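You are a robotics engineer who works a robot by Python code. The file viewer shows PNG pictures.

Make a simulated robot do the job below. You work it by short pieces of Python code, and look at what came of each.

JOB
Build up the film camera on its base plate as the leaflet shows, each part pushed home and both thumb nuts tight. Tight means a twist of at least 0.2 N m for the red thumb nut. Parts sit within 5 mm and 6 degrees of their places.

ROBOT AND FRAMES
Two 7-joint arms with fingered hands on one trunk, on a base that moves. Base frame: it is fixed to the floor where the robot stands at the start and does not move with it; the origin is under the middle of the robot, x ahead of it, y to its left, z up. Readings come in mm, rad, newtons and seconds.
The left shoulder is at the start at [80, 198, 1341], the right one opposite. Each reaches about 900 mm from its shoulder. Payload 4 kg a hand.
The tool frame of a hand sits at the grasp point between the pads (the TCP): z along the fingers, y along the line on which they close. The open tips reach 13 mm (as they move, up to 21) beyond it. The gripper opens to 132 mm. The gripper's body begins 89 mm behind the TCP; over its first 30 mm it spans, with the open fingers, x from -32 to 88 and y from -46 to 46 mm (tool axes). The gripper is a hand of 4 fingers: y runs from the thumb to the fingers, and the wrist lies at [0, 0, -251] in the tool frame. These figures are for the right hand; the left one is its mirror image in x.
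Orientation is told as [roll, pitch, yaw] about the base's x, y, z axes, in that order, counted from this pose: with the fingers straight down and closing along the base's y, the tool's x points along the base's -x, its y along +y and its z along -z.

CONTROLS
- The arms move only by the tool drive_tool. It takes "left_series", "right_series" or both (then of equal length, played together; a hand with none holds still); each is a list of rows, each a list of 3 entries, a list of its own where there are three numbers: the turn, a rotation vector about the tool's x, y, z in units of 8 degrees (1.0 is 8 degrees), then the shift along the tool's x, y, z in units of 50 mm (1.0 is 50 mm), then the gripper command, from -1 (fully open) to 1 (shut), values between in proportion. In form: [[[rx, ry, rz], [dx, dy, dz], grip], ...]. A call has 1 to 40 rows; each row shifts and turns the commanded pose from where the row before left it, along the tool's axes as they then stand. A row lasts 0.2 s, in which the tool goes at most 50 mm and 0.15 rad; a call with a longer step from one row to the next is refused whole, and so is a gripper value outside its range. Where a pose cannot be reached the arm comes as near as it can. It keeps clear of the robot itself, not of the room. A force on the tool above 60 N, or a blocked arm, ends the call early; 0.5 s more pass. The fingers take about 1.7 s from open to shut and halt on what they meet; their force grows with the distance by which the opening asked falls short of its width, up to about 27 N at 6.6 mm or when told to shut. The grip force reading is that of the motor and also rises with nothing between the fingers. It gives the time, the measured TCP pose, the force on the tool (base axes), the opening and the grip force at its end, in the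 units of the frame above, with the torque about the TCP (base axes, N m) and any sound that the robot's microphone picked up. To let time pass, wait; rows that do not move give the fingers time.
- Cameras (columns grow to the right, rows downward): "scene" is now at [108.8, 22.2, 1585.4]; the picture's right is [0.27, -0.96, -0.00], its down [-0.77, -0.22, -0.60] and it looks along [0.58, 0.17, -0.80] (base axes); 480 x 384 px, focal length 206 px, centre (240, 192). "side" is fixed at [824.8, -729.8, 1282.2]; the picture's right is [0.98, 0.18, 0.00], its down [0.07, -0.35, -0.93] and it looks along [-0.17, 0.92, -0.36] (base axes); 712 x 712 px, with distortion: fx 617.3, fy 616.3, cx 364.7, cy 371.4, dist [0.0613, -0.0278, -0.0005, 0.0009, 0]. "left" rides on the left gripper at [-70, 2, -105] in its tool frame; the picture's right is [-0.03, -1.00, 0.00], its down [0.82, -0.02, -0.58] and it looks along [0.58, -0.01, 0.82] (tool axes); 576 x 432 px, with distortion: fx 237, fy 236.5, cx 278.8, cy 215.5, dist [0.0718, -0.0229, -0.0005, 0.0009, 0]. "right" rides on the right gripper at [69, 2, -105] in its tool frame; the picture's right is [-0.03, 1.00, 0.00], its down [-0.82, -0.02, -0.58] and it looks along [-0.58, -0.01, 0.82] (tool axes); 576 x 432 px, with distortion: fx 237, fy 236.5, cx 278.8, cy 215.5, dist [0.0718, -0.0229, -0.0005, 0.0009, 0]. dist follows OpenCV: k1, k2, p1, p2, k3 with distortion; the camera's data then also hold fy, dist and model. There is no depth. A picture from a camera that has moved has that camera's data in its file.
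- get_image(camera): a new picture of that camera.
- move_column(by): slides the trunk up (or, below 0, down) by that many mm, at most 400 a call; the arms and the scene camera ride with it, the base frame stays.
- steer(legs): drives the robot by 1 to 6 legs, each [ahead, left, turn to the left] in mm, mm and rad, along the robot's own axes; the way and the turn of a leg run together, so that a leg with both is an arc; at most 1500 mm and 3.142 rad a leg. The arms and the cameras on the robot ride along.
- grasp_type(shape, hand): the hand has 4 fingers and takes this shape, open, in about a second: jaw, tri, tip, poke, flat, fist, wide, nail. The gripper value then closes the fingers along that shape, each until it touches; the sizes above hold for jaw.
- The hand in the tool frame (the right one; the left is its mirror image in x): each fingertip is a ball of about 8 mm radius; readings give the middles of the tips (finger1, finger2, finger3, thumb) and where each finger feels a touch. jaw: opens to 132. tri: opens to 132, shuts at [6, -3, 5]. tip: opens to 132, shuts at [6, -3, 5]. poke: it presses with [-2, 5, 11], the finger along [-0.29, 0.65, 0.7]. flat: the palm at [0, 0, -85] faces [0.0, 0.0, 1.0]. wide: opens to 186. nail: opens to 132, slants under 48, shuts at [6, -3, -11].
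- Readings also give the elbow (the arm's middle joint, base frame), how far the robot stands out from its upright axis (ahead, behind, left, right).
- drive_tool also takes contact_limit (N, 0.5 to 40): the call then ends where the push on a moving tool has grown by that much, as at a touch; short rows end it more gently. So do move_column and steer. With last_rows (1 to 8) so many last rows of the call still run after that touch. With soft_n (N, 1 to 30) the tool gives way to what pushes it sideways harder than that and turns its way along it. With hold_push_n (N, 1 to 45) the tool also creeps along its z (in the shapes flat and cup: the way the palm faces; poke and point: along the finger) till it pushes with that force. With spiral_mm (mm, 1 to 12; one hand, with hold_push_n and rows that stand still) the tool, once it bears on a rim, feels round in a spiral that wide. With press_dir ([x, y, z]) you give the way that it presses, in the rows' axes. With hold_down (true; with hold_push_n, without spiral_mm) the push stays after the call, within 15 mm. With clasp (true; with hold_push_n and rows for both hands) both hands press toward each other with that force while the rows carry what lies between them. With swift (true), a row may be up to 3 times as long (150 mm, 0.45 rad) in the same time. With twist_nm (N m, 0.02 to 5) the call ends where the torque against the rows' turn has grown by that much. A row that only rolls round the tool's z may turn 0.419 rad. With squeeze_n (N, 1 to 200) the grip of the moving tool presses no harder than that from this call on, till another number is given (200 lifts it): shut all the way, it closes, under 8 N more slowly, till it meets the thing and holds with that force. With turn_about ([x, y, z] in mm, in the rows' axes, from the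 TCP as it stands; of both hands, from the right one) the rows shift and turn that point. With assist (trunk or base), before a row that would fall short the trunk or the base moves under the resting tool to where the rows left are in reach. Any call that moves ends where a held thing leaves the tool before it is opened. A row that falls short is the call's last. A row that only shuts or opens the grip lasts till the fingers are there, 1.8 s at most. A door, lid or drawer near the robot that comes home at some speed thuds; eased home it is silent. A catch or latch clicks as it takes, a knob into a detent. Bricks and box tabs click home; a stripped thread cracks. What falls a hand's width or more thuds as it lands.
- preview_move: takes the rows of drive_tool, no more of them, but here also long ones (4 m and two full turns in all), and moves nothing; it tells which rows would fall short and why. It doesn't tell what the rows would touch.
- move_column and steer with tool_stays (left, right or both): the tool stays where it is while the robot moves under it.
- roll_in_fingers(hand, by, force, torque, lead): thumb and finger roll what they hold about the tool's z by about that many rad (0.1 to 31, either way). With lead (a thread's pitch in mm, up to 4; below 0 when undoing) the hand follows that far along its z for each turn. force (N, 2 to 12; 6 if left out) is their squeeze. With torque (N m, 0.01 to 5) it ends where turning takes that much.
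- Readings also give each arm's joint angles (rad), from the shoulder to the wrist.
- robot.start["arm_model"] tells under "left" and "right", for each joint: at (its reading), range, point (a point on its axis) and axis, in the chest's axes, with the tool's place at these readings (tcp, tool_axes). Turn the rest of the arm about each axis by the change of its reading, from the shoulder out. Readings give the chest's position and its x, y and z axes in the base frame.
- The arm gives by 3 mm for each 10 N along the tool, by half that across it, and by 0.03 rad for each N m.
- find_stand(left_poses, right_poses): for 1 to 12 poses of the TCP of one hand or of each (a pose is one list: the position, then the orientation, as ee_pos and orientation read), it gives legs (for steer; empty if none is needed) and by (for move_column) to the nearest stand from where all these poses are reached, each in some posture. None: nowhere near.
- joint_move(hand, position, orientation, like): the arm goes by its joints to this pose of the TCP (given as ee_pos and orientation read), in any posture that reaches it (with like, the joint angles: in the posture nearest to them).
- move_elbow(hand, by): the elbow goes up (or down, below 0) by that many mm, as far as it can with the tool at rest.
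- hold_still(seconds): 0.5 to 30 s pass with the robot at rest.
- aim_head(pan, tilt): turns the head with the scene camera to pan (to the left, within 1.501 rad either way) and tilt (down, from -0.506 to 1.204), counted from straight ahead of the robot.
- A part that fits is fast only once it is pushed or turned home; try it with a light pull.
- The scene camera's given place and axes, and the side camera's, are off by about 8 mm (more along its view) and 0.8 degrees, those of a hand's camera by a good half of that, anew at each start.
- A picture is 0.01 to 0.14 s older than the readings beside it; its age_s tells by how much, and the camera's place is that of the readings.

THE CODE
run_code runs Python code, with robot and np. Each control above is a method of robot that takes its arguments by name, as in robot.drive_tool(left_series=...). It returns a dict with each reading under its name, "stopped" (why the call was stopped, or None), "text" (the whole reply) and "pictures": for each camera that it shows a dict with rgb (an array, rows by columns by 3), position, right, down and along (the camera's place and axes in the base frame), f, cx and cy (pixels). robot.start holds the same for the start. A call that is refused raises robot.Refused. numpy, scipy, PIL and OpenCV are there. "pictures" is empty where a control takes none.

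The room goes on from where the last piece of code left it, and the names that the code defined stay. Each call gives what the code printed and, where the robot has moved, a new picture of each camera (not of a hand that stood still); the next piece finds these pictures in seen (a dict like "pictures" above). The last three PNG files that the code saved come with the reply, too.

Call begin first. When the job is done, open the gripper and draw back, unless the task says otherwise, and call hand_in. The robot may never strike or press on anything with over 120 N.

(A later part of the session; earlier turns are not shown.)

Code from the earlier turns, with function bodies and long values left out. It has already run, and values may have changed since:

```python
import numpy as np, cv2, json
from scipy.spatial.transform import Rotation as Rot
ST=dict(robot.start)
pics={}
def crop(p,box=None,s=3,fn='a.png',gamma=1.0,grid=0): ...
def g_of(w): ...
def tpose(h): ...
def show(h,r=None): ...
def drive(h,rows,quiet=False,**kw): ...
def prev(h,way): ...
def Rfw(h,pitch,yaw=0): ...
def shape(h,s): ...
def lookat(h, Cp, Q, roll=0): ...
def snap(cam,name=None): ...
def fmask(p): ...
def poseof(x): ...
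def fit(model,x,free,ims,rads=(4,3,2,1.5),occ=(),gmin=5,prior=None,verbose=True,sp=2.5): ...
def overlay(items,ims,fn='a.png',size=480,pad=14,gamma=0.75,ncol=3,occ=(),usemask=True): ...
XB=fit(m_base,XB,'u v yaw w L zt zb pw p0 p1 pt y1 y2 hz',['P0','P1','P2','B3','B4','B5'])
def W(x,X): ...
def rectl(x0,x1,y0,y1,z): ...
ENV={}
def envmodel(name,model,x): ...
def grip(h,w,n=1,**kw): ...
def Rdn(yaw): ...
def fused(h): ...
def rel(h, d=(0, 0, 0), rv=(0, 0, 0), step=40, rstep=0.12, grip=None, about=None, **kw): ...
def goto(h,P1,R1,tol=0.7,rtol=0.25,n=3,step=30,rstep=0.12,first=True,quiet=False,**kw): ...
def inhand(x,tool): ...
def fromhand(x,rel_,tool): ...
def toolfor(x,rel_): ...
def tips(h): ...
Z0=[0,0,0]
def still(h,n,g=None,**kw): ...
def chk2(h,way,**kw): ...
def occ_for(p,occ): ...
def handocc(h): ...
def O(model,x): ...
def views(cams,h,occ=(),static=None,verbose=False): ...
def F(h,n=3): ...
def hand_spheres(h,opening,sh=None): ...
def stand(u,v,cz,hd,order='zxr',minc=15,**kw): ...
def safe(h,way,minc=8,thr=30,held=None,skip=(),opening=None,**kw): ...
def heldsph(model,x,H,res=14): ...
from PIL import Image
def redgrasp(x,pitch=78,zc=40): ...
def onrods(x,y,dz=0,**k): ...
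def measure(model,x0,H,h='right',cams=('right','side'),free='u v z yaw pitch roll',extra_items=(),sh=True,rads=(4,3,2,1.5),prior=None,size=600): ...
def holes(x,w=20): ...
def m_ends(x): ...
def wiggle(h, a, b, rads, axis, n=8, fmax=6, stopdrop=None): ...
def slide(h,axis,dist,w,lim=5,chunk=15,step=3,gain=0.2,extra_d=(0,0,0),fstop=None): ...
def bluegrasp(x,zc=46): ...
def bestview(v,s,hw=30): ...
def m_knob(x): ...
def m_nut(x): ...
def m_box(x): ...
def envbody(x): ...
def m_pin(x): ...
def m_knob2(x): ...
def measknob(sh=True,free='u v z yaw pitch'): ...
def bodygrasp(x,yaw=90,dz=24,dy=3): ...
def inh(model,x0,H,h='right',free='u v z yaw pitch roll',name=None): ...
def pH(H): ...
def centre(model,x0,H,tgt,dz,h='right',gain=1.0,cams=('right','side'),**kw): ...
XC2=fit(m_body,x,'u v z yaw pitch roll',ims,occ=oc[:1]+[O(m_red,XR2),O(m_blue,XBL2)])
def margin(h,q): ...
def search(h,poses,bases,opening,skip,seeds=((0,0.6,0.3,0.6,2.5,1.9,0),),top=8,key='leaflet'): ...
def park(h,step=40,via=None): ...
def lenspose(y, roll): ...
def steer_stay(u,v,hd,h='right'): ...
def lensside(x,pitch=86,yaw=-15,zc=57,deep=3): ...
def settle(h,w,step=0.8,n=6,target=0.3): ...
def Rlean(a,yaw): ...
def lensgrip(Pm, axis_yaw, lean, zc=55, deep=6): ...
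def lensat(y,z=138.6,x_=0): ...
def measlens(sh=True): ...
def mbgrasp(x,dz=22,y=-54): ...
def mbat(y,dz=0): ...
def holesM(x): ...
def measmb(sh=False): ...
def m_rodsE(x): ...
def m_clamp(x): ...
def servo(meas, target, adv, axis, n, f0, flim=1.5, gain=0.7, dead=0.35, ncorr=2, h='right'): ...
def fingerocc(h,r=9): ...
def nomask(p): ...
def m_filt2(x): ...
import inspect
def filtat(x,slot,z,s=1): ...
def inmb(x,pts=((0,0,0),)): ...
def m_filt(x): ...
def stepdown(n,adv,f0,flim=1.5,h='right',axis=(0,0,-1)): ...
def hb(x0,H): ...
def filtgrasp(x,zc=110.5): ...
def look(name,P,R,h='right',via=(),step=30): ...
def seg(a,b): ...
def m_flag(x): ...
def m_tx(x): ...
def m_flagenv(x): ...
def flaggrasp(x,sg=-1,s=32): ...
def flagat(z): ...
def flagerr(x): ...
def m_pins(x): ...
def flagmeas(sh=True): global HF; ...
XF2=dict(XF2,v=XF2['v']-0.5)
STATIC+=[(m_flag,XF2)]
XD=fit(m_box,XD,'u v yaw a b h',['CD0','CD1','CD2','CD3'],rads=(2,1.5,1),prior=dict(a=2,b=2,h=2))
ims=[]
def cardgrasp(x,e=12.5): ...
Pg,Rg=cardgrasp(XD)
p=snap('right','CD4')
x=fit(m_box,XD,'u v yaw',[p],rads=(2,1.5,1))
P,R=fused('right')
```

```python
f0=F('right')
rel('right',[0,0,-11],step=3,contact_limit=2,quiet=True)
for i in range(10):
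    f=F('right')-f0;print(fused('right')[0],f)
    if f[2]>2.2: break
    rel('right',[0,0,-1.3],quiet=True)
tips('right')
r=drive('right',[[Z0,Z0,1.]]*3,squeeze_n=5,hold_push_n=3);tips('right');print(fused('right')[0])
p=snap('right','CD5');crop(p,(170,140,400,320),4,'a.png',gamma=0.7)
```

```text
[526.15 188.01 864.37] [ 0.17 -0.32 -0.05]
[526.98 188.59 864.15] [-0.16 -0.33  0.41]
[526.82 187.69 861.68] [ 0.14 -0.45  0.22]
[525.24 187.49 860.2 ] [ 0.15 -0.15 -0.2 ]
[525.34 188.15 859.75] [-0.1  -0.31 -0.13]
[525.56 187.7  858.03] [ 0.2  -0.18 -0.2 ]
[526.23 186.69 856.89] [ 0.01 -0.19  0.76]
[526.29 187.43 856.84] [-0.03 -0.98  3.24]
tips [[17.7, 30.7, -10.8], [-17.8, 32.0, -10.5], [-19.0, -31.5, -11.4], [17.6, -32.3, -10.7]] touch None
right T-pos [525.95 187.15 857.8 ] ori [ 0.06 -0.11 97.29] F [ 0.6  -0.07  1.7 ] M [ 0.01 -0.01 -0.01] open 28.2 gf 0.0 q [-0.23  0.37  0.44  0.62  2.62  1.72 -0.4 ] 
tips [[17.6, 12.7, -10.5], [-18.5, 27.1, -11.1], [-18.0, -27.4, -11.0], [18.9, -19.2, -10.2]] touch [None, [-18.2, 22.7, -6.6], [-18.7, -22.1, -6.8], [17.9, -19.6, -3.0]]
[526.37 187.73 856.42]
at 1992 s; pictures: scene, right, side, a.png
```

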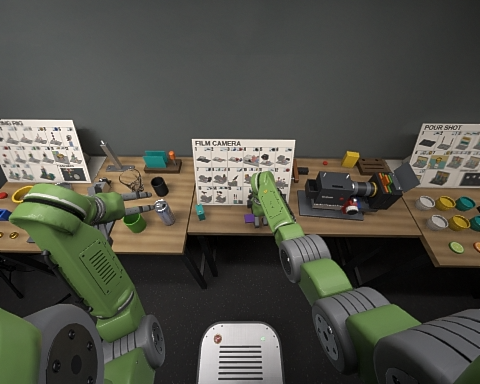

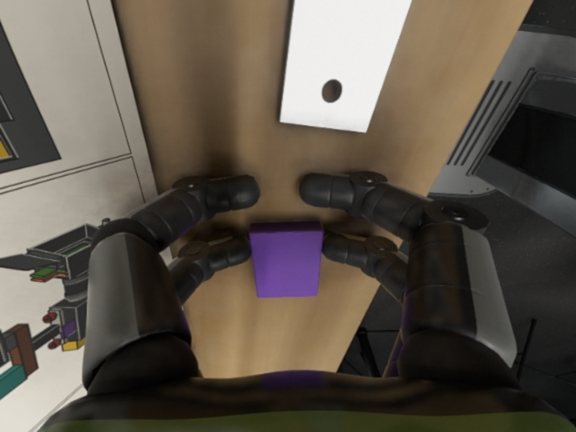

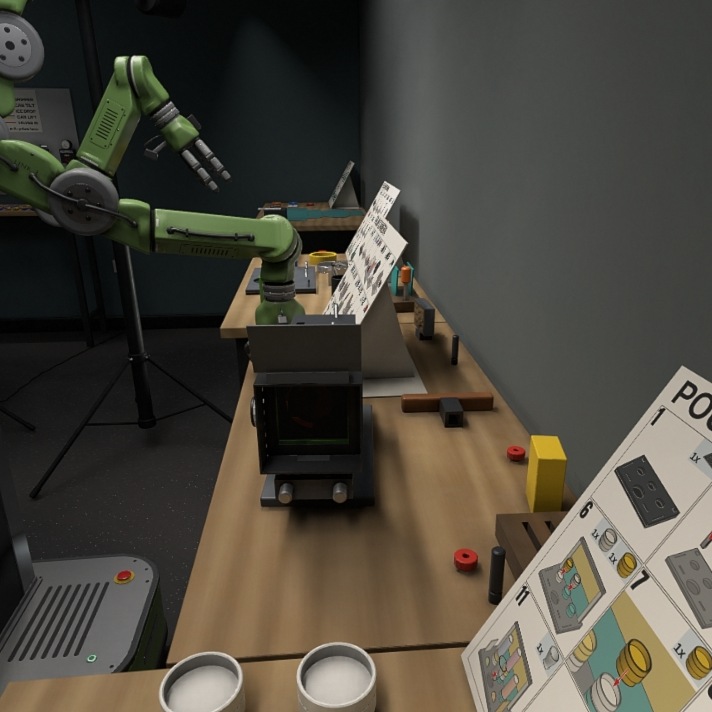

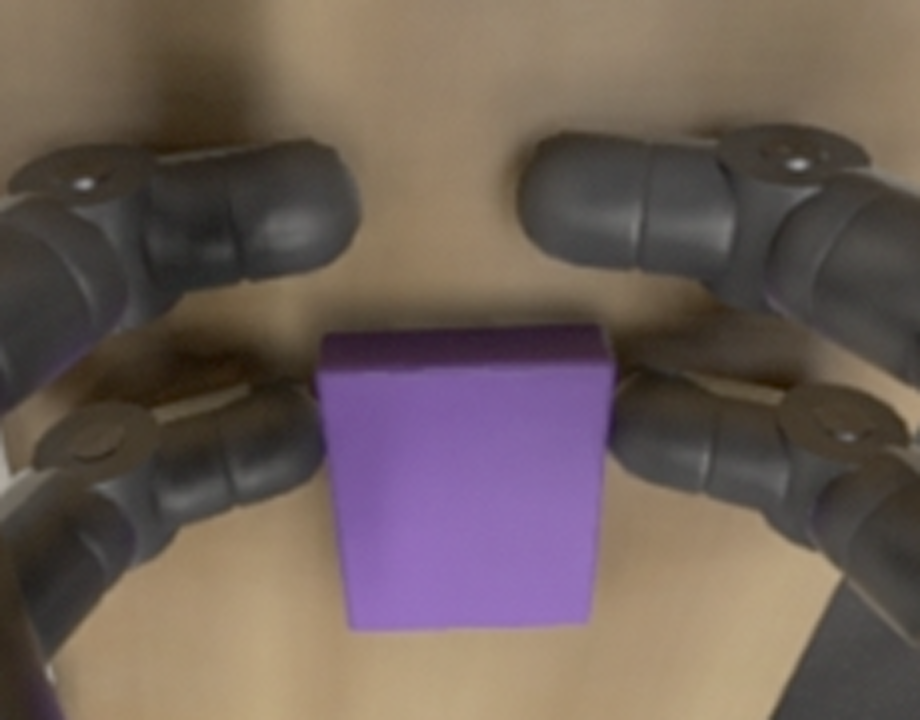

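```python
r=drive('right',[[Z0,Z0,1.]]*6,squeeze_n=6,hold_push_n=2);tips('right')
r=grip('right',None,n=3,squeeze_n=10);tips('right')
HD=inhand(XD,fused('right'));print(HD[0])
rel('right',[0,0,4],step=2,quiet=True);rel('right',[0,0,8],step=3,quiet=True);still('right',4,quiet=True);tips('right');print(F('right'))
H1=inh(m_box,XD,HD,name='CD6');print(H1[0],np.degrees(Rot.from_matrix(H1[1]@HD[1].T).as_rotvec()))
overlay([(m_box,fromhand(XD,H1,pics['CD6']['tool']))],['CD6'],'a.png',size=700,pad=40)
```

```text
right T-pos [525.91 187.37 857.8 ] ori [ 0.06  0.   97.29] F [1.06 0.43 2.3 ] M [-0.02 -0.    0.01] open 16.0 gf 0.1 q [-0.23  0.37  0.45  0.62  2.62  1.72 -0.41] 
tips [[17.6, 4.2, -10.1], [-18.5, 27.1, -11.1], [-18.0, -28.3, -10.4], [18.2, -10.4, -9.6]] touch [None, [-18.1, 21.2, -4.1], [-17.9, -21.8, -5.0], None]
right T-pos [525.77 187.61 857.3 ] ori [ 0.17  0.   97.29] F [-0.23 -0.45  1.3 ] M [ 0.   -0.02 -0.02] open 15.3 gf 9.9 q [-0.23  0.37  0.44  0.62  2.62  1.72 -0.4 ] 
tips [[17.8, 3.2, -11.0], [-17.7, 26.1, -11.2], [-17.9, -26.5, -10.5], [19.1, -8.7, -10.5]] touch [None, [-17.1, 19.3, -9.5], [-17.8, -19.0, -9.9], None]
[-32.78  -0.53  -2.88]
tips [[17.2, 1.4, -12.4], [-17.7, 24.7, -12.5], [-17.8, -26.4, -11.7], [18.4, -8.8, -11.9]] touch [None, [-17.7, 20.2, -11.4], [-17.9, -20.4, -12.8], None]
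[-0.11  0.12 -0.61]
[-31.36  -0.68  -4.09] [-0.43  2.9  -0.22]
at 2001 s; pictures: scene, right, side, a.png
```

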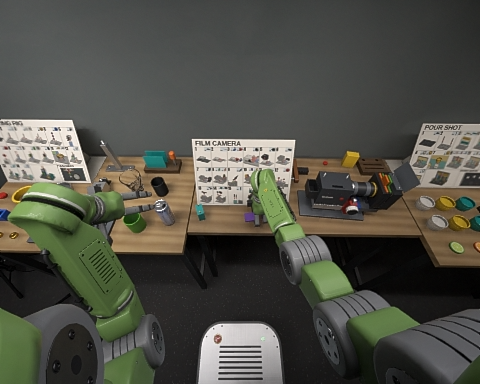

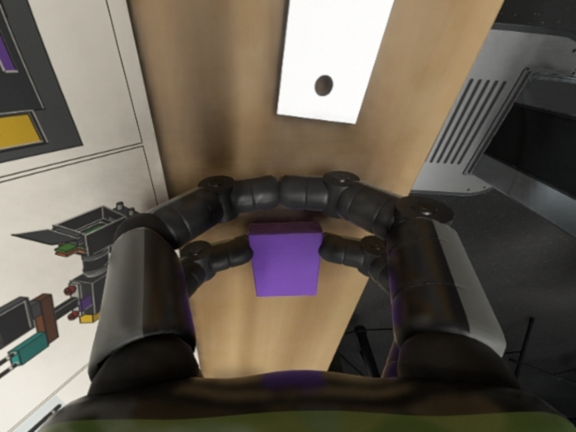

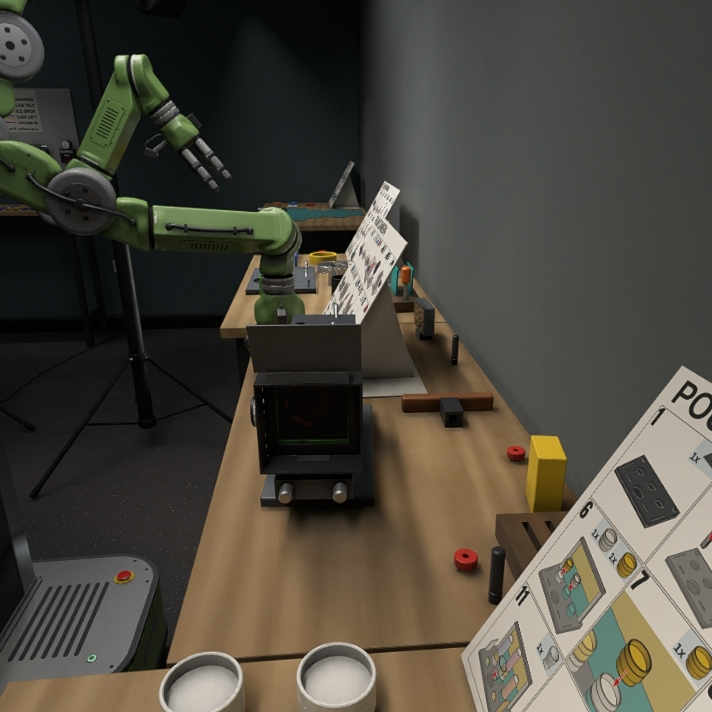

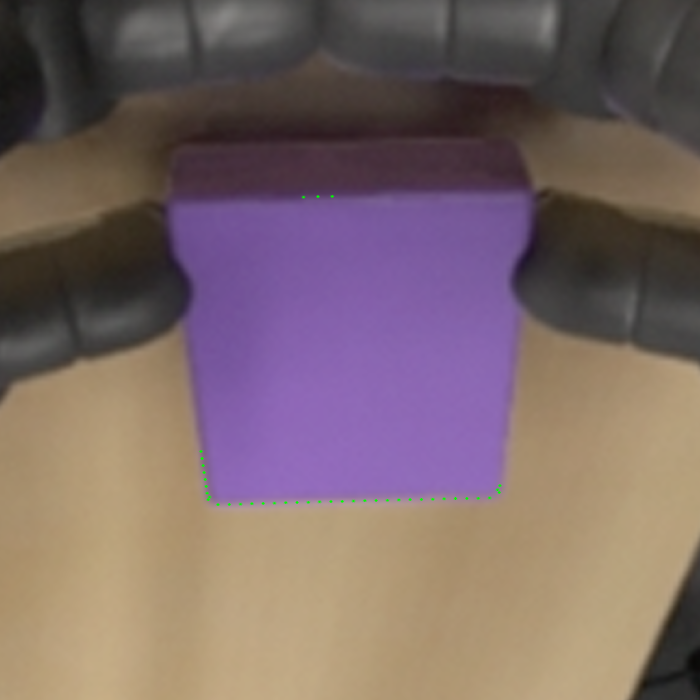

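```python
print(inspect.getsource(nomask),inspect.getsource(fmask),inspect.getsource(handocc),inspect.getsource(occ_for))
def inh2(model,x0,H,h='right',name=None,free='u v z yaw pitch roll',rads=(2,1.5,1)):
    p=snap(h,name);p['fm']=np.zeros(p['rgb'].shape[:2],bool) if 1 else None
    xg=fromhand(x0,H,p['tool']);x=fit(model,xg,free,[p],verbose=False,rads=rads,prior=dict(u=2,v=2,z=2,yaw=2,pitch=2,roll=2));return inhand(x,p['tool'])
a=snap('right')['rgb'].copy()
rows=[[Z0,[0.1,0,0],1.],[Z0,[-0.1,0,0],1.],[Z0,[0,0,-0.16],1.],[Z0,[0,0,0.16],1.],[Z0,[0,0.1,0],1.],[Z0,[0,-0.1,0],1.]]*3
drive('right',rows,quiet=True);still('right',20,quiet=True);tips('right')
b=snap('right')['rgb'].copy()
Image.fromarray(np.hstack([crop(i,(230,205,340,310),6,None,gamma=0.7,grid=10) for i in(a,b)])).save('a.png')
```

```text
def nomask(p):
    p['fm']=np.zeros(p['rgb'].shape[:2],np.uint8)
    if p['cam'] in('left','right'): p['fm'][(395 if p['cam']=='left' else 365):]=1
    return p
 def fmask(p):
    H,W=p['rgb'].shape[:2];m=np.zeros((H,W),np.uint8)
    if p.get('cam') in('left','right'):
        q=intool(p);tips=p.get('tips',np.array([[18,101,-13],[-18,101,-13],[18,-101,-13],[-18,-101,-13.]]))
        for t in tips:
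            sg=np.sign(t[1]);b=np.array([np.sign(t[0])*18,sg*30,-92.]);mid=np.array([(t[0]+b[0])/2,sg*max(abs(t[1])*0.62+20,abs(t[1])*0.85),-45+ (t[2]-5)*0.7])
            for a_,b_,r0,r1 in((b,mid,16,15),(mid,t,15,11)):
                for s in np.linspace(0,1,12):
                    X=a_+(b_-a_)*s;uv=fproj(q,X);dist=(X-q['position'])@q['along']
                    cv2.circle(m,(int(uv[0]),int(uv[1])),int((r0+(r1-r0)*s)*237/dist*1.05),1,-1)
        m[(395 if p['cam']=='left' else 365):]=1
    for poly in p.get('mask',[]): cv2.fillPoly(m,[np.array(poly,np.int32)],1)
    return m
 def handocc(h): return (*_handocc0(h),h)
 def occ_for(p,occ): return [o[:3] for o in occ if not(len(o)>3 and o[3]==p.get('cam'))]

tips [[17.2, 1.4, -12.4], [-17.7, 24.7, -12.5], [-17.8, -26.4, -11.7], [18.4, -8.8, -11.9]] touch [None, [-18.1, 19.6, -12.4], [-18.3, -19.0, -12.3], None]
at 2012 s; pictures: scene, side, a.png
```

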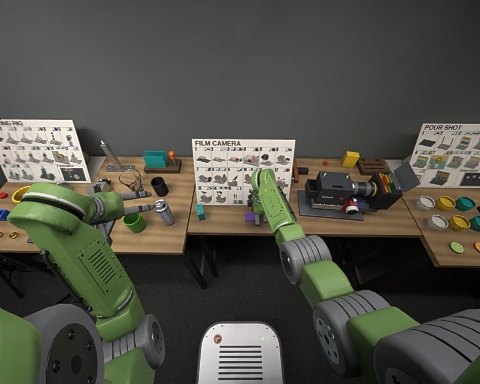

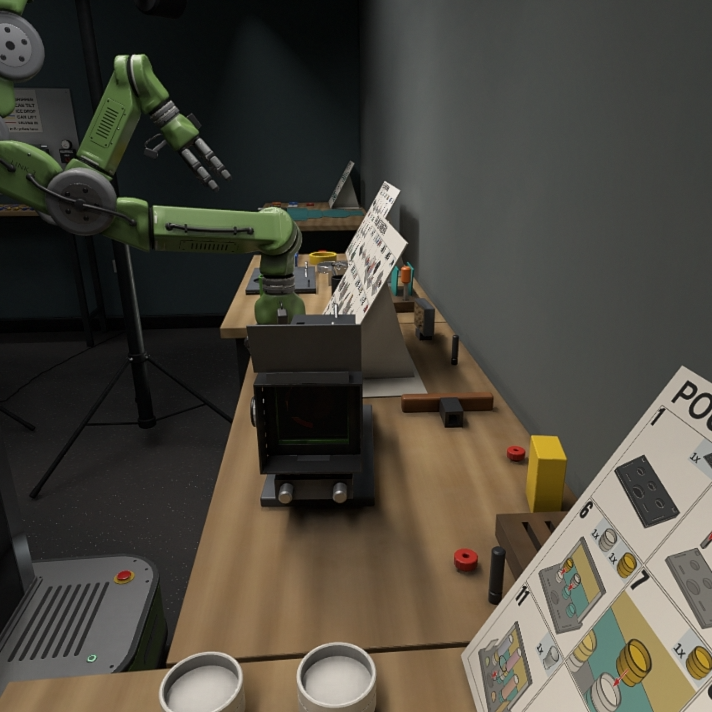

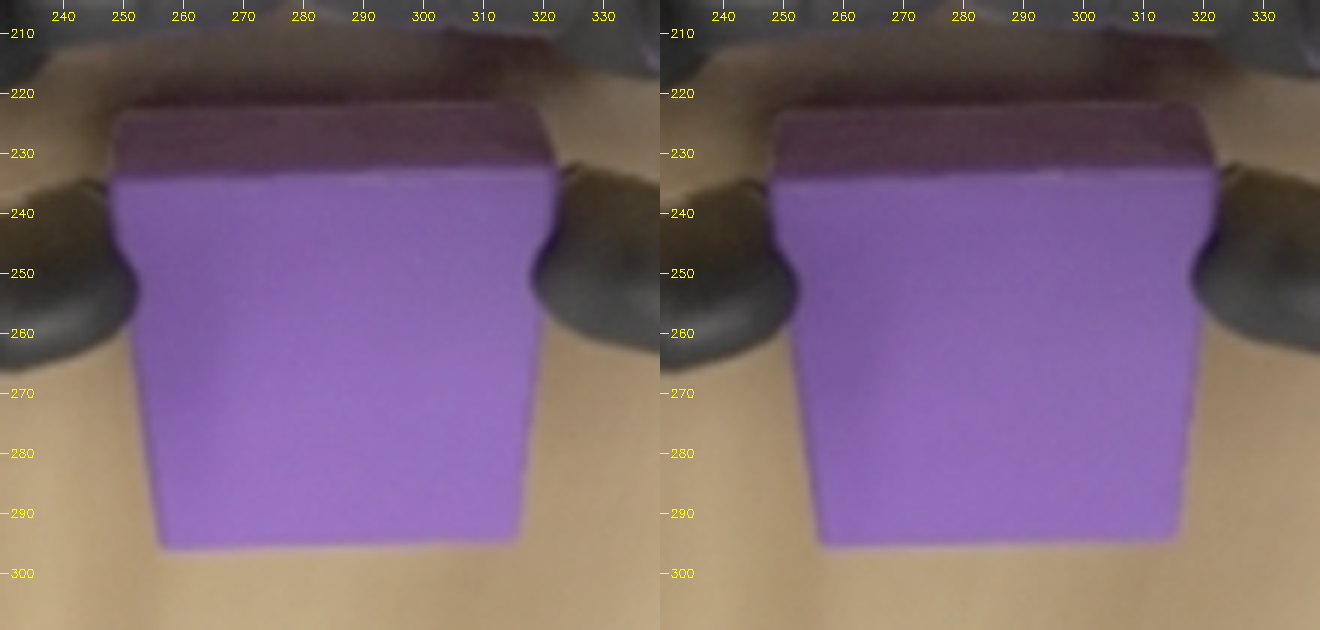

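```python
def inh2(model,x0,H,h='right',name=None,free='u v z yaw pitch roll',rads=(2,1.5,1)):
    p=nomask(snap(h,name));xg=fromhand(x0,H,p['tool']);x=fit(model,xg,free,[p],verbose=False,rads=rads,prior=dict(u=2,v=2,z=2,yaw=2,pitch=2,roll=2));return inhand(x,p['tool'])
H1=inh2(m_box,XD,HD,name='CD7');print(H1[0],np.degrees(Rot.from_matrix(H1[1]@HD[1].T).as_rotvec()))
Q=np.c_[[0,0,-1],[1,0,0],[0,-1,0]]  # upright axes in flat-card frame
print(np.linalg.det(Q))
HU=(H1[0]+H1[1]@[0,XD['b']/2,XD['h']/2],H1[1]@Q);XU=dict(u=0,v=0,z=0,a=XD['h'],b=XD['a'],h=XD['b'],yaw=0)
print(HU[0],{k:round(XC2[k],1) for k in('c0','c1','d0','d1','h','yaw')})
def cardat(z):
    p_=W(XC2,[(XC2['c0']+XC2['c1'])/2,(XC2['d0']+XC2['d1'])/2,XC2['h']+z]);return dict(XU,u=p_[0],v=p_[1],z=p_[2],yaw=XC2['yaw'],pitch=0,roll=0)
poses=[toolfor(cardat(z),HU) for z in(30,-30)];print(poses[0][0],poses[0][1].round(2))
ENV.pop('card',None)
o=search('right',poses,[(u,v,cz,0) for u in(-120,-80,-40) for v in(-150,-60,30,200,260) for cz in(1430,1350)],30,('body',),seeds=((0,0.2,0.3,1.6,2.9,1.3,-2.3),(0,-0.2,0.3,1.6,2.0,1.5,-2.),(0,0.2,0.3,1.6,-2.5,1.3,-2.3),(0,0.2,0.3,1.6,1.0,1.3,0)),top=14)
print(robot.start['arm_model']['right']['range'])
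```

```text
[-31.52  -0.56  -3.97] [-0.01  3.44 -0.  ]
1.0
[-59.38  -0.58  -7.26] {'c0': -36.4, 'c1': -25.7, 'd0': -20.7, 'd1': 20.3, 'h': 109.3, 'yaw': -4.5}
[ 580.86 -110.64 1127.55] [[ 0.06 -0.08  0.99]
 [-0.   -1.   -0.08]
 [ 1.    0.   -0.06]]
(-120, -150, 1430, 0) {'lens': 26} 0.34 [-0.6   0.34 -0.01  1.42  1.65  0.84 -0.56] [-0.6   0.4  -0.11  1.27  1.44  0.8  -0.26]
(-120, -150, 1430, 0) {'lens': 26} 0.42 [-0.6   0.3   0.08  1.36  1.64  0.84 -0.55] [-0.6   0.36 -0.03  1.22  1.43  0.8  -0.25]
(-120, -150, 1430, 0) {'lens': 26} 0.56 [-0.6   0.22  0.25  1.25  1.62  0.83 -0.52] [-0.6   0.29  0.11  1.13  1.42  0.8  -0.23]
(-120, -150, 1350, 0) {'lens': 26} 0.49 [-0.6   0.32  0.13  1.53  1.84  0.95 -0.9 ] [-0.6   0.32  0.04  1.45  1.7   0.87 -0.65]
(-120, -150, 1350, 0) {'lens': 26} 0.56 [-0.6   0.28  0.21  1.49  1.83  0.95 -0.89] [-0.6   0.29  0.11  1.4   1.7   0.86 -0.64]
(-120, -150, 1350, 0) {'lens': 26} 0.74 [-0.6   0.19  0.4   1.36  1.81  0.93 -0.85] [-0.6   0.21  0.28  1.29  1.68  0.86 -0.61]
(-120, -60, 1430, 0) {'lens': 26} 0.37 [-0.42  0.19  0.02  1.59  1.89  0.67 -0.71] [-0.42  0.24 -0.09  1.46  1.61  0.6  -0.35]
(-120, -60, 1430, 0) {'lens': 26} 0.43 [-0.42  0.15  0.11  1.54  1.88  0.67 -0.7 ] [-0.42  0.21 -0.02  1.42  1.61  0.6  -0.34]
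(-120, -60, 1430, 0) {'lens': 26} 0.63 [-0.42  0.03  0.35  1.38  1.84  0.65 -0.64] [-0.42  0.11  0.18  1.3   1.58  0.59 -0.3 ]
(-120, -60, 1350, 0) {'lens': 26} 0.53 [-0.42  0.17  0.18  1.69  2.1   0.83 -1.07] [-0.42  0.17  0.07  1.62  1.95  0.71 -0.81]
(-120, -60, 1350, 0) {'lens': 26} 0.59 [-0.42  0.13  0.24  1.65  2.09  0.83 -1.06] [-0.42  0.14  0.13  1.58  1.95  0.7  -0.8 ]
(-120, -60, 1350, 0) {'lens': 26} 0.8 [-0.42 -0.01  0.53  1.46  2.06  0.79 -1.  ] [-0.42  0.02  0.39  1.41  1.91  0.68 -0.74]
(-120, 30, 1430, 0) {'lens': 26} 0.42 [-0.2   0.05  0.13  1.63  2.25  0.48 -0.95] [-0.2   0.12 -0.03  1.54  1.88  0.36 -0.5 ]
(-120, 30, 1430, 0) {'lens': 26} 0.71 [-0.2  -0.15  0.54  1.37  2.16  0.43 -0.82] [-0.2  -0.01  0.25  1.37  1.81  0.35 -0.41]
[[-1.8675, 1.8675], [-1.15192, 2.16421], [-0.45379, 1.65806], [0.03491, 2.56563], [-2.86234, 2.86234], [-2.86234, 2.86234], [-3.00197, 3.00197]]
at 2014 s; pictures: none, as the robot has not moved
```

```python
hs=heldsph(m_box,XU,HU)
rel('right',[0,0,50],step=8,quiet=True)
steer_stay(-130,210,0)
Pt,Rt=toolfor(cardat(30),HU)
P,R=tpose('right')
Rmid=Rot.from_rotvec(Rot.from_matrix(Rt@R.T).as_rotvec()*0.5).as_matrix()@R
way=[([525,200,945],Rmid),([520,215,965],Rt)]
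prev('right',way);safe('right',way,held=hs,step=12,rstep=0.07,quiet=True);still('right',3,quiet=True);tips('right');show('right')
H2=inh2(m_box,XU,HU,name='CD8');print(H2[0],HU[0],np.degrees(Rot.from_matrix(H2[1]@HU[1].T).as_rotvec()))
overlay([(m_box,fromhand(XU,H2,pics['CD8']['tool']))],['CD8'],'a.png',size=600,pad=30)
```

```text
base check {('right', 'topplate'): 23}
  >> cut short: leg 1
None (array([-123.06,  215.96,    0.  ]), np.float64(0.8594366926962325)) [525.5  185.92 920.7 ]
every row is in reach
right fingertips at the last pose, as now bent (base frame): [[430.0, 346.0, 985.0], [432.0, 323.0, 949.0], [422.0, 373.0, 949.0], [427.0, 356.0, 985.0]]
check right IKfail [] near {} q_end [-0.61  0.08  0.23  0.92  1.04  0.87  0.22]
tips [[17.2, 1.4, -12.4], [-17.7, 24.7, -12.5], [-17.8, -26.4, -11.7], [18.4, -8.8, -11.9]] touch [None, [-18.6, 19.6, -12.8], [-17.9, -20.1, -12.1], None]
right T-pos [519.38 215.85 965.8 ] ori [ -0.34  86.69 174.59] F [-0.45  0.23 -0.4 ] M [0.   0.01 0.  ] open 15.1 gf 10.1 q [-0.61  0.09  0.23  0.92  1.04  0.88  0.21] 
[-59.82  -0.52  -7.94] [-59.38  -0.58  -7.26] [-0.23 -0.51  0.01]
at 2029 s; pictures: scene, right, left, side, a.png
```

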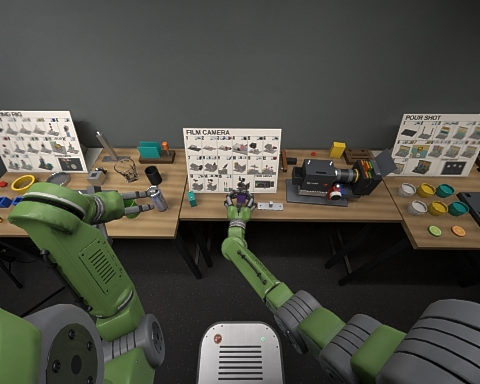

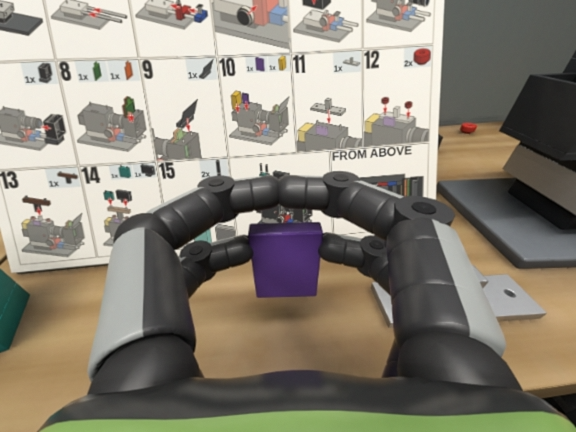

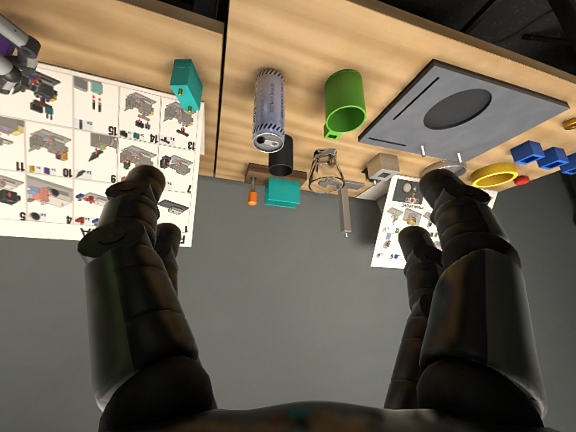

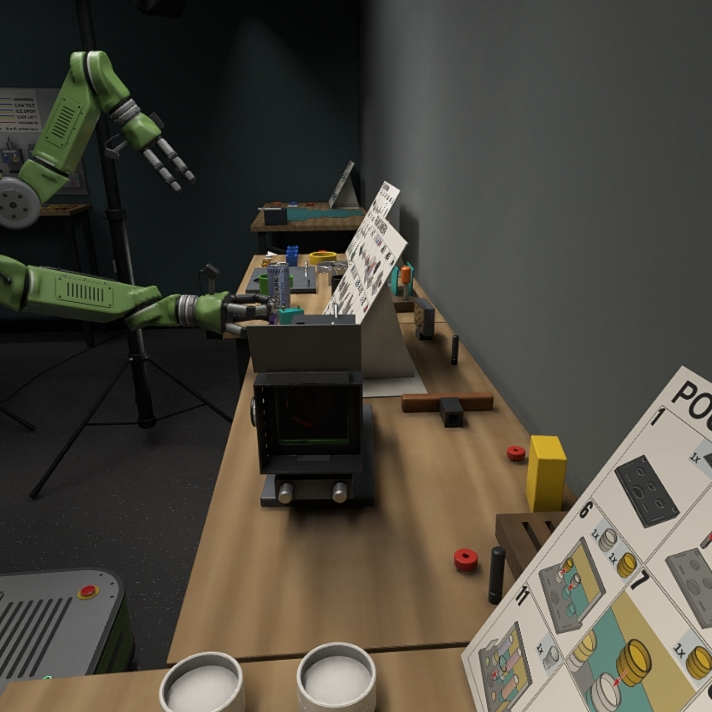

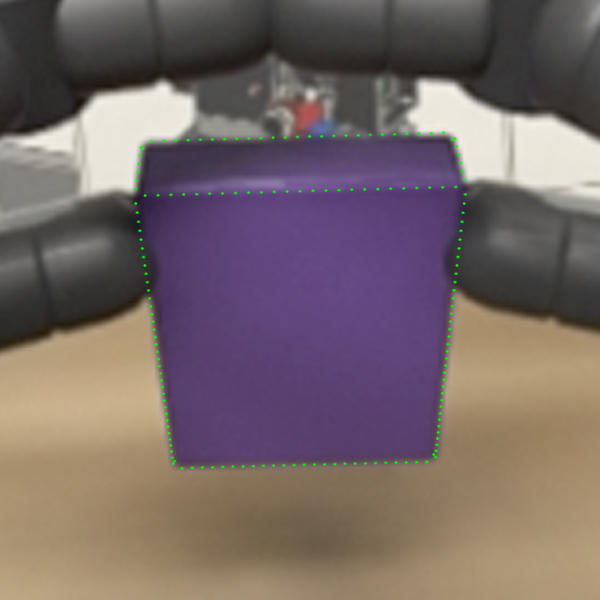

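```python
HU=H2;Pt,Rt=toolfor(cardat(30),HU)
safe('right',[([520,215,1135],Rt)],held=hs,step=20,quiet=True)
stand(-105,-130,1430,0,'x',held={'right':hs});tips('right')
safe('right',[(Pt+[0,0,6],Rt),(Pt,Rt)],held=hs,step=12,quiet=True);goto('right',Pt,Rt,n=1,first=False)
for Cp in ([545,105,1110],[500,100,1110],[520,90,1130]):
  for roll in (0,-60,-90):
    Pl,Rl=lookat('left',Cp,[570,-110,1050],roll);print(Cp,roll,Pl)
    chk2('left',[([430,150,1150],Rfw('left',40,-40)),(Pl,Rl)])
```

```text
check right IKfail [] near {} q_end [-0.61 -0.24  0.7   1.26  1.61  0.84 -0.52]
base check {}
stand (array([ -96.68, -129.96,    0.  ]), np.float64(0.8021409131831501)) 1432.9
tips [[17.2, 1.4, -12.4], [-17.7, 24.7, -12.5], [-17.8, -26.4, -11.7], [18.4, -8.8, -11.9]] touch [None, [-18.0, 19.0, -12.5], [-17.2, -20.1, -12.1], None]
check right IKfail [] near {} q_end [-0.58 -0.06  0.64  1.1   1.57  0.81 -0.44]
right at [ 582.13 -109.46 1127.74] err [-1.07 -1.09  0.31] [ 0.1  -0.18  0.11] F [-0.3  0.4  0.3] q [-0.58 -0.07  0.64  1.1   1.57  0.81 -0.45] chestz 1433.0
[545, 105, 1110] 0 [ 558.88  -13.78 1074.37]
check left IKfail [1] near {'hand_right': (4, 1, 'finger')} q_end [ 0.11  1.05 -0.32  1.07  2.85  2.52 -0.64]
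[545, 105, 1110] -60 [ 556.82  -14.33 1075.46]
check left IKfail [1] near {'hand_right': (-8, 1, 'finger'), 'body': (-2, 1, 'finger'), 'leafletrib': (18, 1, 'palm')} q_end [ 0.17  1.23 -0.3   0.46  2.85  2.82 -0.24]
[545, 105, 1110] -90 [ 556.51  -14.68 1076.61]
check left IKfail [1] near {'hand_right': (10, 1, 'finger'), 'leafletrib': (-15, 1, 'wrist'), 'leaflet': (-2, 1, 'wrist'), 'body': (16, 1, 'finger')} q_end [ 0.21  1.37 -0.4   0.19  2.85  2.85 -0.02]
[500, 100, 1110] 0 [ 537.98  -13.61 1075.05]
check left IKfail [1] near {'hand_right': (-8, 1, 'finger')} q_end [ 0.12  0.74 -0.06  1.31  2.85  2.55 -0.41]
[500, 100, 1110] -60 [ 536.06  -14.56 1076.12]
check left IKfail [1] near {'hand_right': (-11, 1, 'finger'), 'body': (7, 1, 'finger')} q_end [ 0.21  1.2  -0.4   0.67  2.85  2.85 -0.15]
[500, 100, 1110] -90 [ 535.8   -14.97 1077.26]
check left IKfail [1] near {'hand_right': (9, 1, 'finger')} q_end [ 0.26  1.3  -0.3   0.18  2.85  2.85 -0.  ]
[520, 90, 1130] 0 [ 548.07  -21.98 1082.63]
check left IKfail [1] near {'hand_right': (-13, 1, 'finger')} q_end [ 0.08  0.97 -0.25  1.15  2.85  2.43 -0.42]
[520, 90, 1130] -60 [ 546.12  -22.89 1083.69]
check left IKfail [1] near {'hand_right': (-13, 1, 'finger'), 'body': (5, 1, 'finger')} q_end [ 0.17  1.04 -0.05  0.52  2.85  2.84 -0.06]
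[520, 90, 1130] -90 [ 545.88  -23.39 1084.8 ]
check left IKfail [1] near {'hand_right': (-7, 1, 'finger'), 'leafletrib': (19, 1, 'wrist')} q_end [ 0.22  1.2  -0.12  0.16  2.85  2.85  0.14]
at 2042 s; pictures: scene, right, left, side
```

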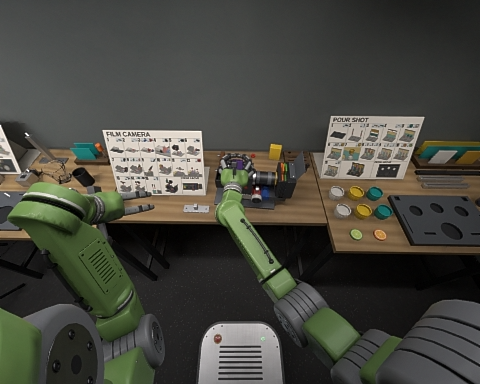

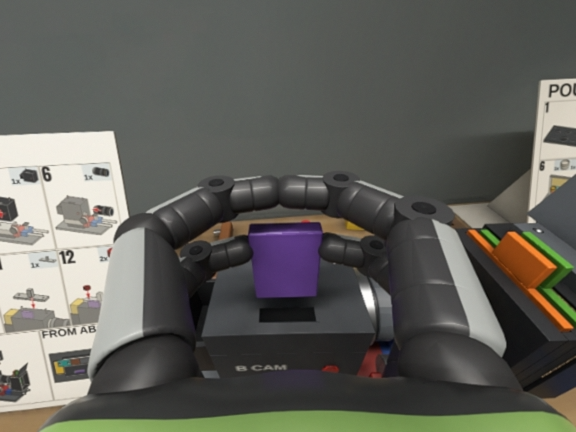

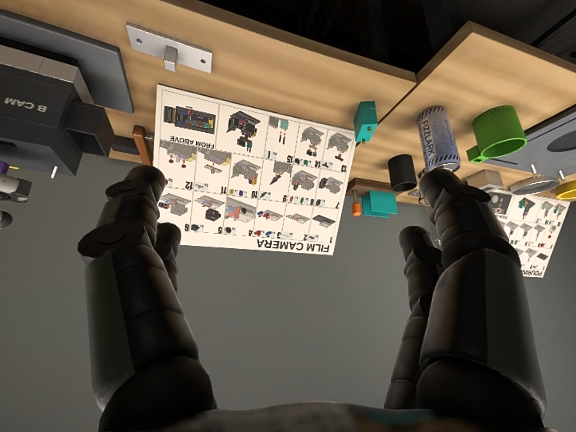

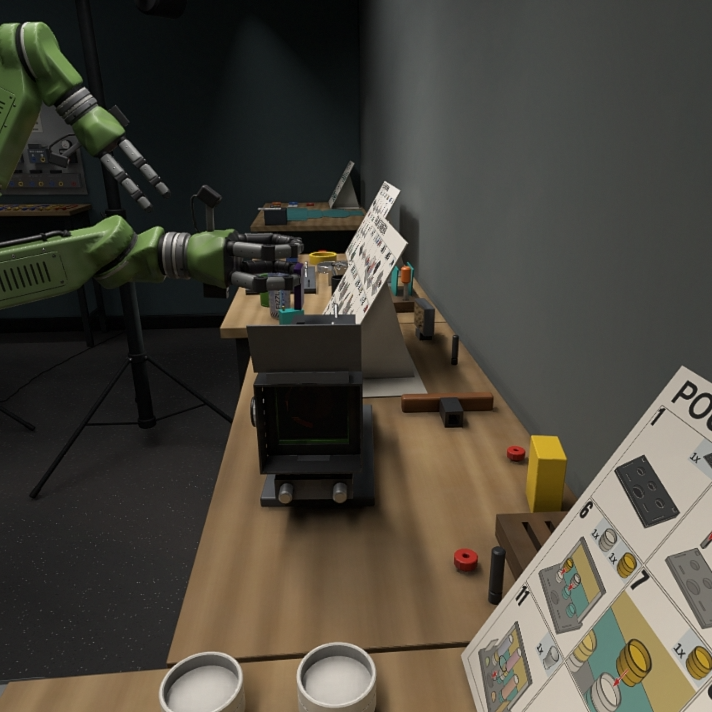

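```python
def m_slot(x): return rectl(x['c0'],x['c1'],x['d0'],x['d1'],x['h'])
def cardmeas():
    global HU
    xg=fromhand(XU,HU,fused('right'))
    ims,oc=views(['right','side'],'right',occ=[O(m_box,xg)])
    xs=fit(m_slot,XC2,'u v',[nomask(ims[0])],occ=[O(m_box,xg)],rads=(2,1.5,1),verbose=False,prior=dict(u=2,v=2))
    x=fit(m_box,xg,'u v z yaw pitch roll',ims,occ=oc[:1]+[O(*it) for it in STATIC]+[O(m_flagenv,XF2)],rads=(2,1.5,1),prior=dict(u=2,v=2,z=2,yaw=1,pitch=3,roll=2))
    HU=inhand(x,ims[0]['tool'])
    Pm,Rm_=poseof(dict(cardat(0),u=cardat(0)['u']+xs['u']-XC2['u'],v=cardat(0)['v']+xs['v']-XC2['v']))
    print('slot shift',xs['u']-XC2['u'],xs['v']-XC2['v'],'card in slot',Rm_.T@(W(x,[0,0,0])-Pm),'yaw',x['yaw']-XC2['yaw'],'pitch',x['pitch'],'roll',x['roll'])
    overlay([(m_box,x),(m_slot,xs)],ims,size=700,pad=10,occ=oc[:1]);return x,ims
x,ims=cardmeas()
```

```text
u=571.0(0.2) v=-108.5(0.2) z=1067.3(0.3) yaw=-4.7(0.6) pitch=1.1(0.4) roll=-0.1(0.4) | n,med: [(91, 0.24), (92, 0.44)]
slot shift 0.06678382454970233 -0.017804853206456528 card in slot [ 0.87  0.7  28.57] yaw -0.21896860960261844 pitch 1.1365215820089258 roll -0.1279711437637803
at 2045 s; pictures: a.png
```

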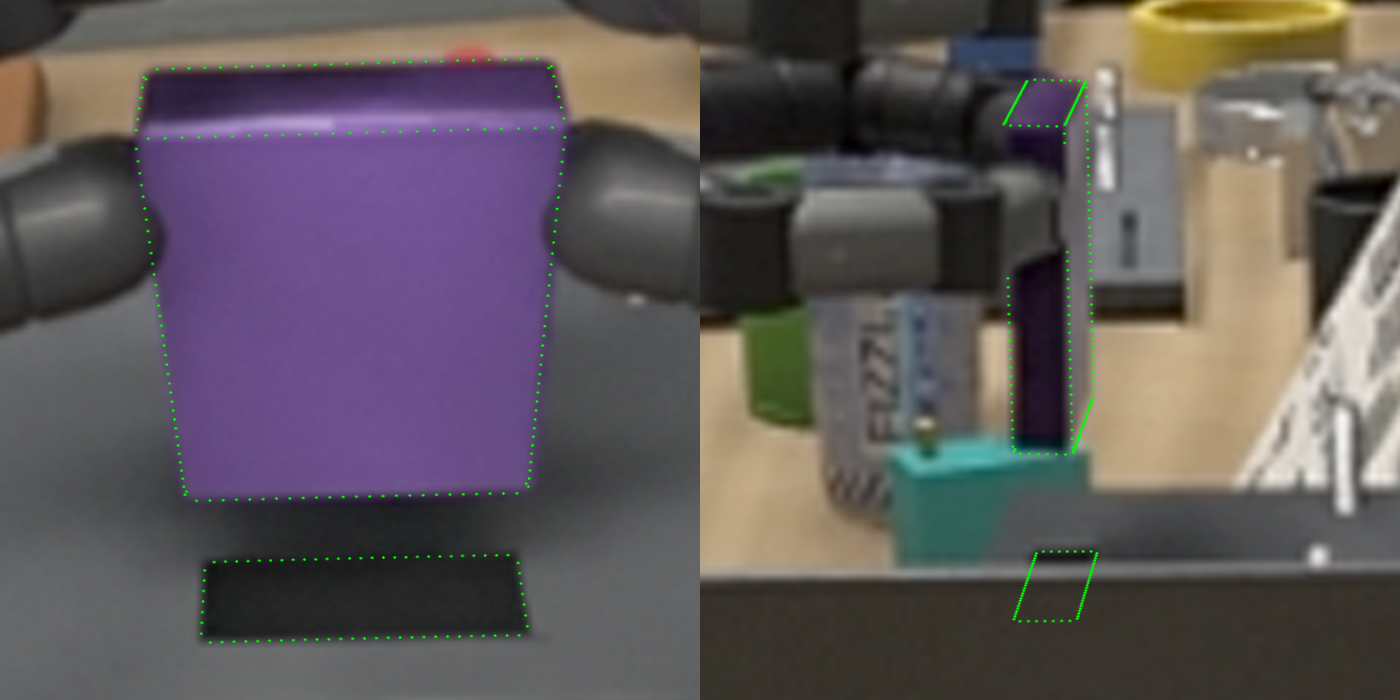

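```python
Rb=poseof(XB)[1];XU['a']=9.3;HU=(HU[0]+HU[1]@[-0.3,0,0],HU[1])
rel('right',Rb@[-0.6,-0.7,-23.5],rv=Rb@[0.1,-1.1,0.2],about=W(x,[0,0,0]),step=4,quiet=True);still('right',2,quiet=True)
x,ims=cardmeas()
```

```text
u=569.7(0.2) v=-109.4(0.3) z=1044.2(0.3) yaw=-4.7(0.6) pitch=0.2(0.4) roll=-0.2(0.4) | n,med: [(92, 0.35), (71, 0.23)]
slot shift 0.20868358855352653 -0.36681847725014904 card in slot [-0.49  0.05  5.52] yaw -0.21875198499259518 pitch 0.2131459142442264 roll -0.1791269983655652
at 2051 s; pictures: scene, right, side, a.png
```

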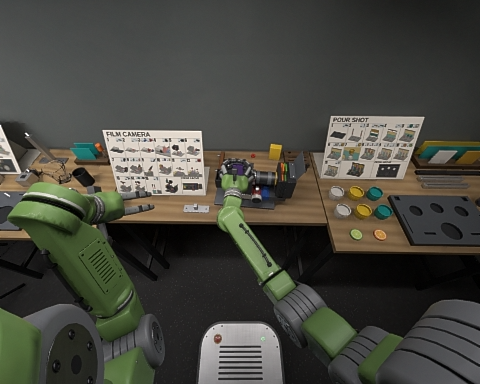

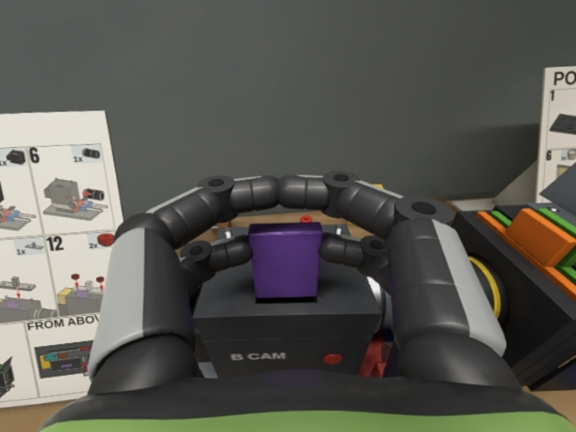

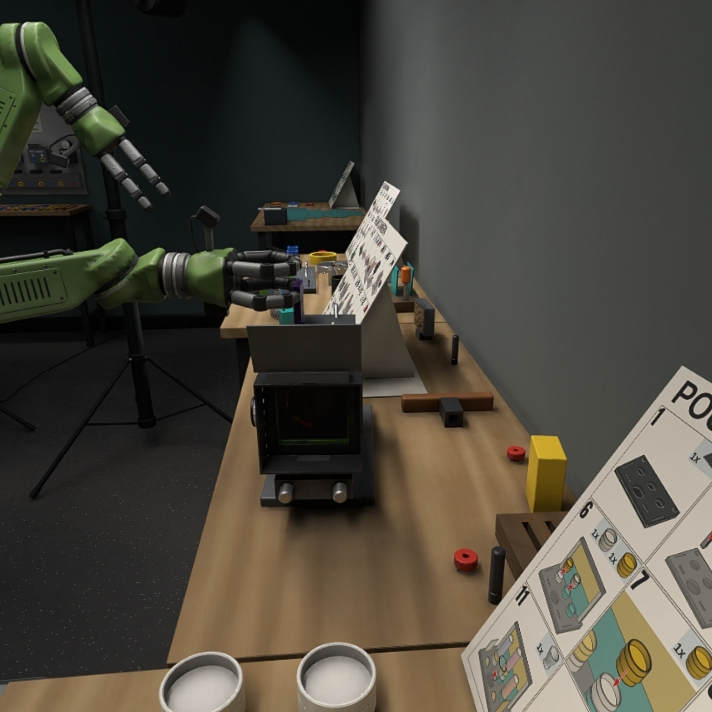

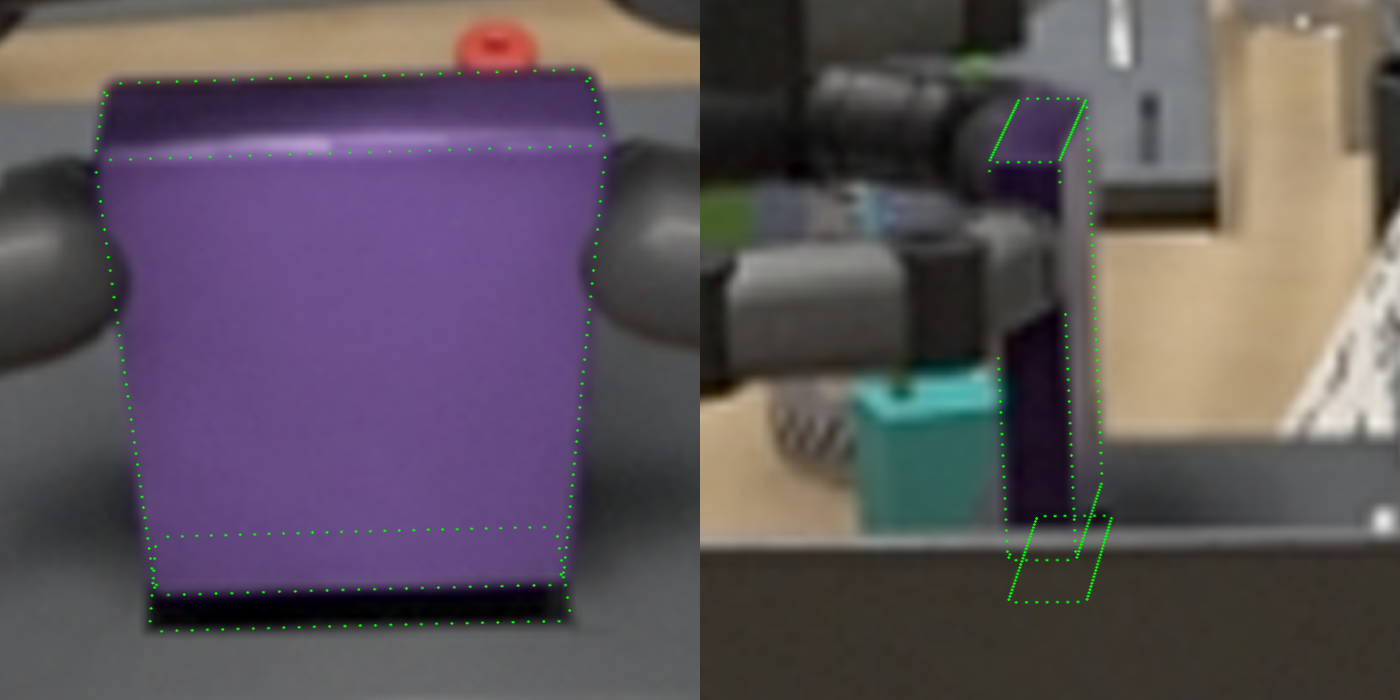

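```python
ST.pop('heard',None)
rel('right',Rb@[0.5,-0.1,-1.5],quiet=True);f0=F('right')
def cz():
    Pm,Rm_=poseof(cardat(0));return (Rm_.T@(W(hb(XU,HU),[0,0,0])-Pm)).round(1)
ok=stepdown(7,1.5,f0,1.2);print(cz())
if ok: ok=stepdown(14,2.0,f0,1.5);print(cz())
tips('right');print(ST.get('heard'))
p=snap('right');crop(p,(200,200,380,340),5,'a.png',gamma=0.7)
```

```text
adv 1.7 F [-0.55  0.62  0.38] 
  adv 3.1 F [-0.22  0.45  0.38] 
  adv 5.1 F [-0.26  0.33  0.35] 
  adv 6.8 F [-0.24  1.17  1.91] 
[ 0.4 -0.9 -1. ]
tips [[17.2, 1.4, -12.4], [-17.7, 24.7, -12.5], [-17.8, -26.4, -11.7], [18.4, -8.8, -11.9]] touch None
None
at 2063 s; pictures: scene, right, side, a.png
```

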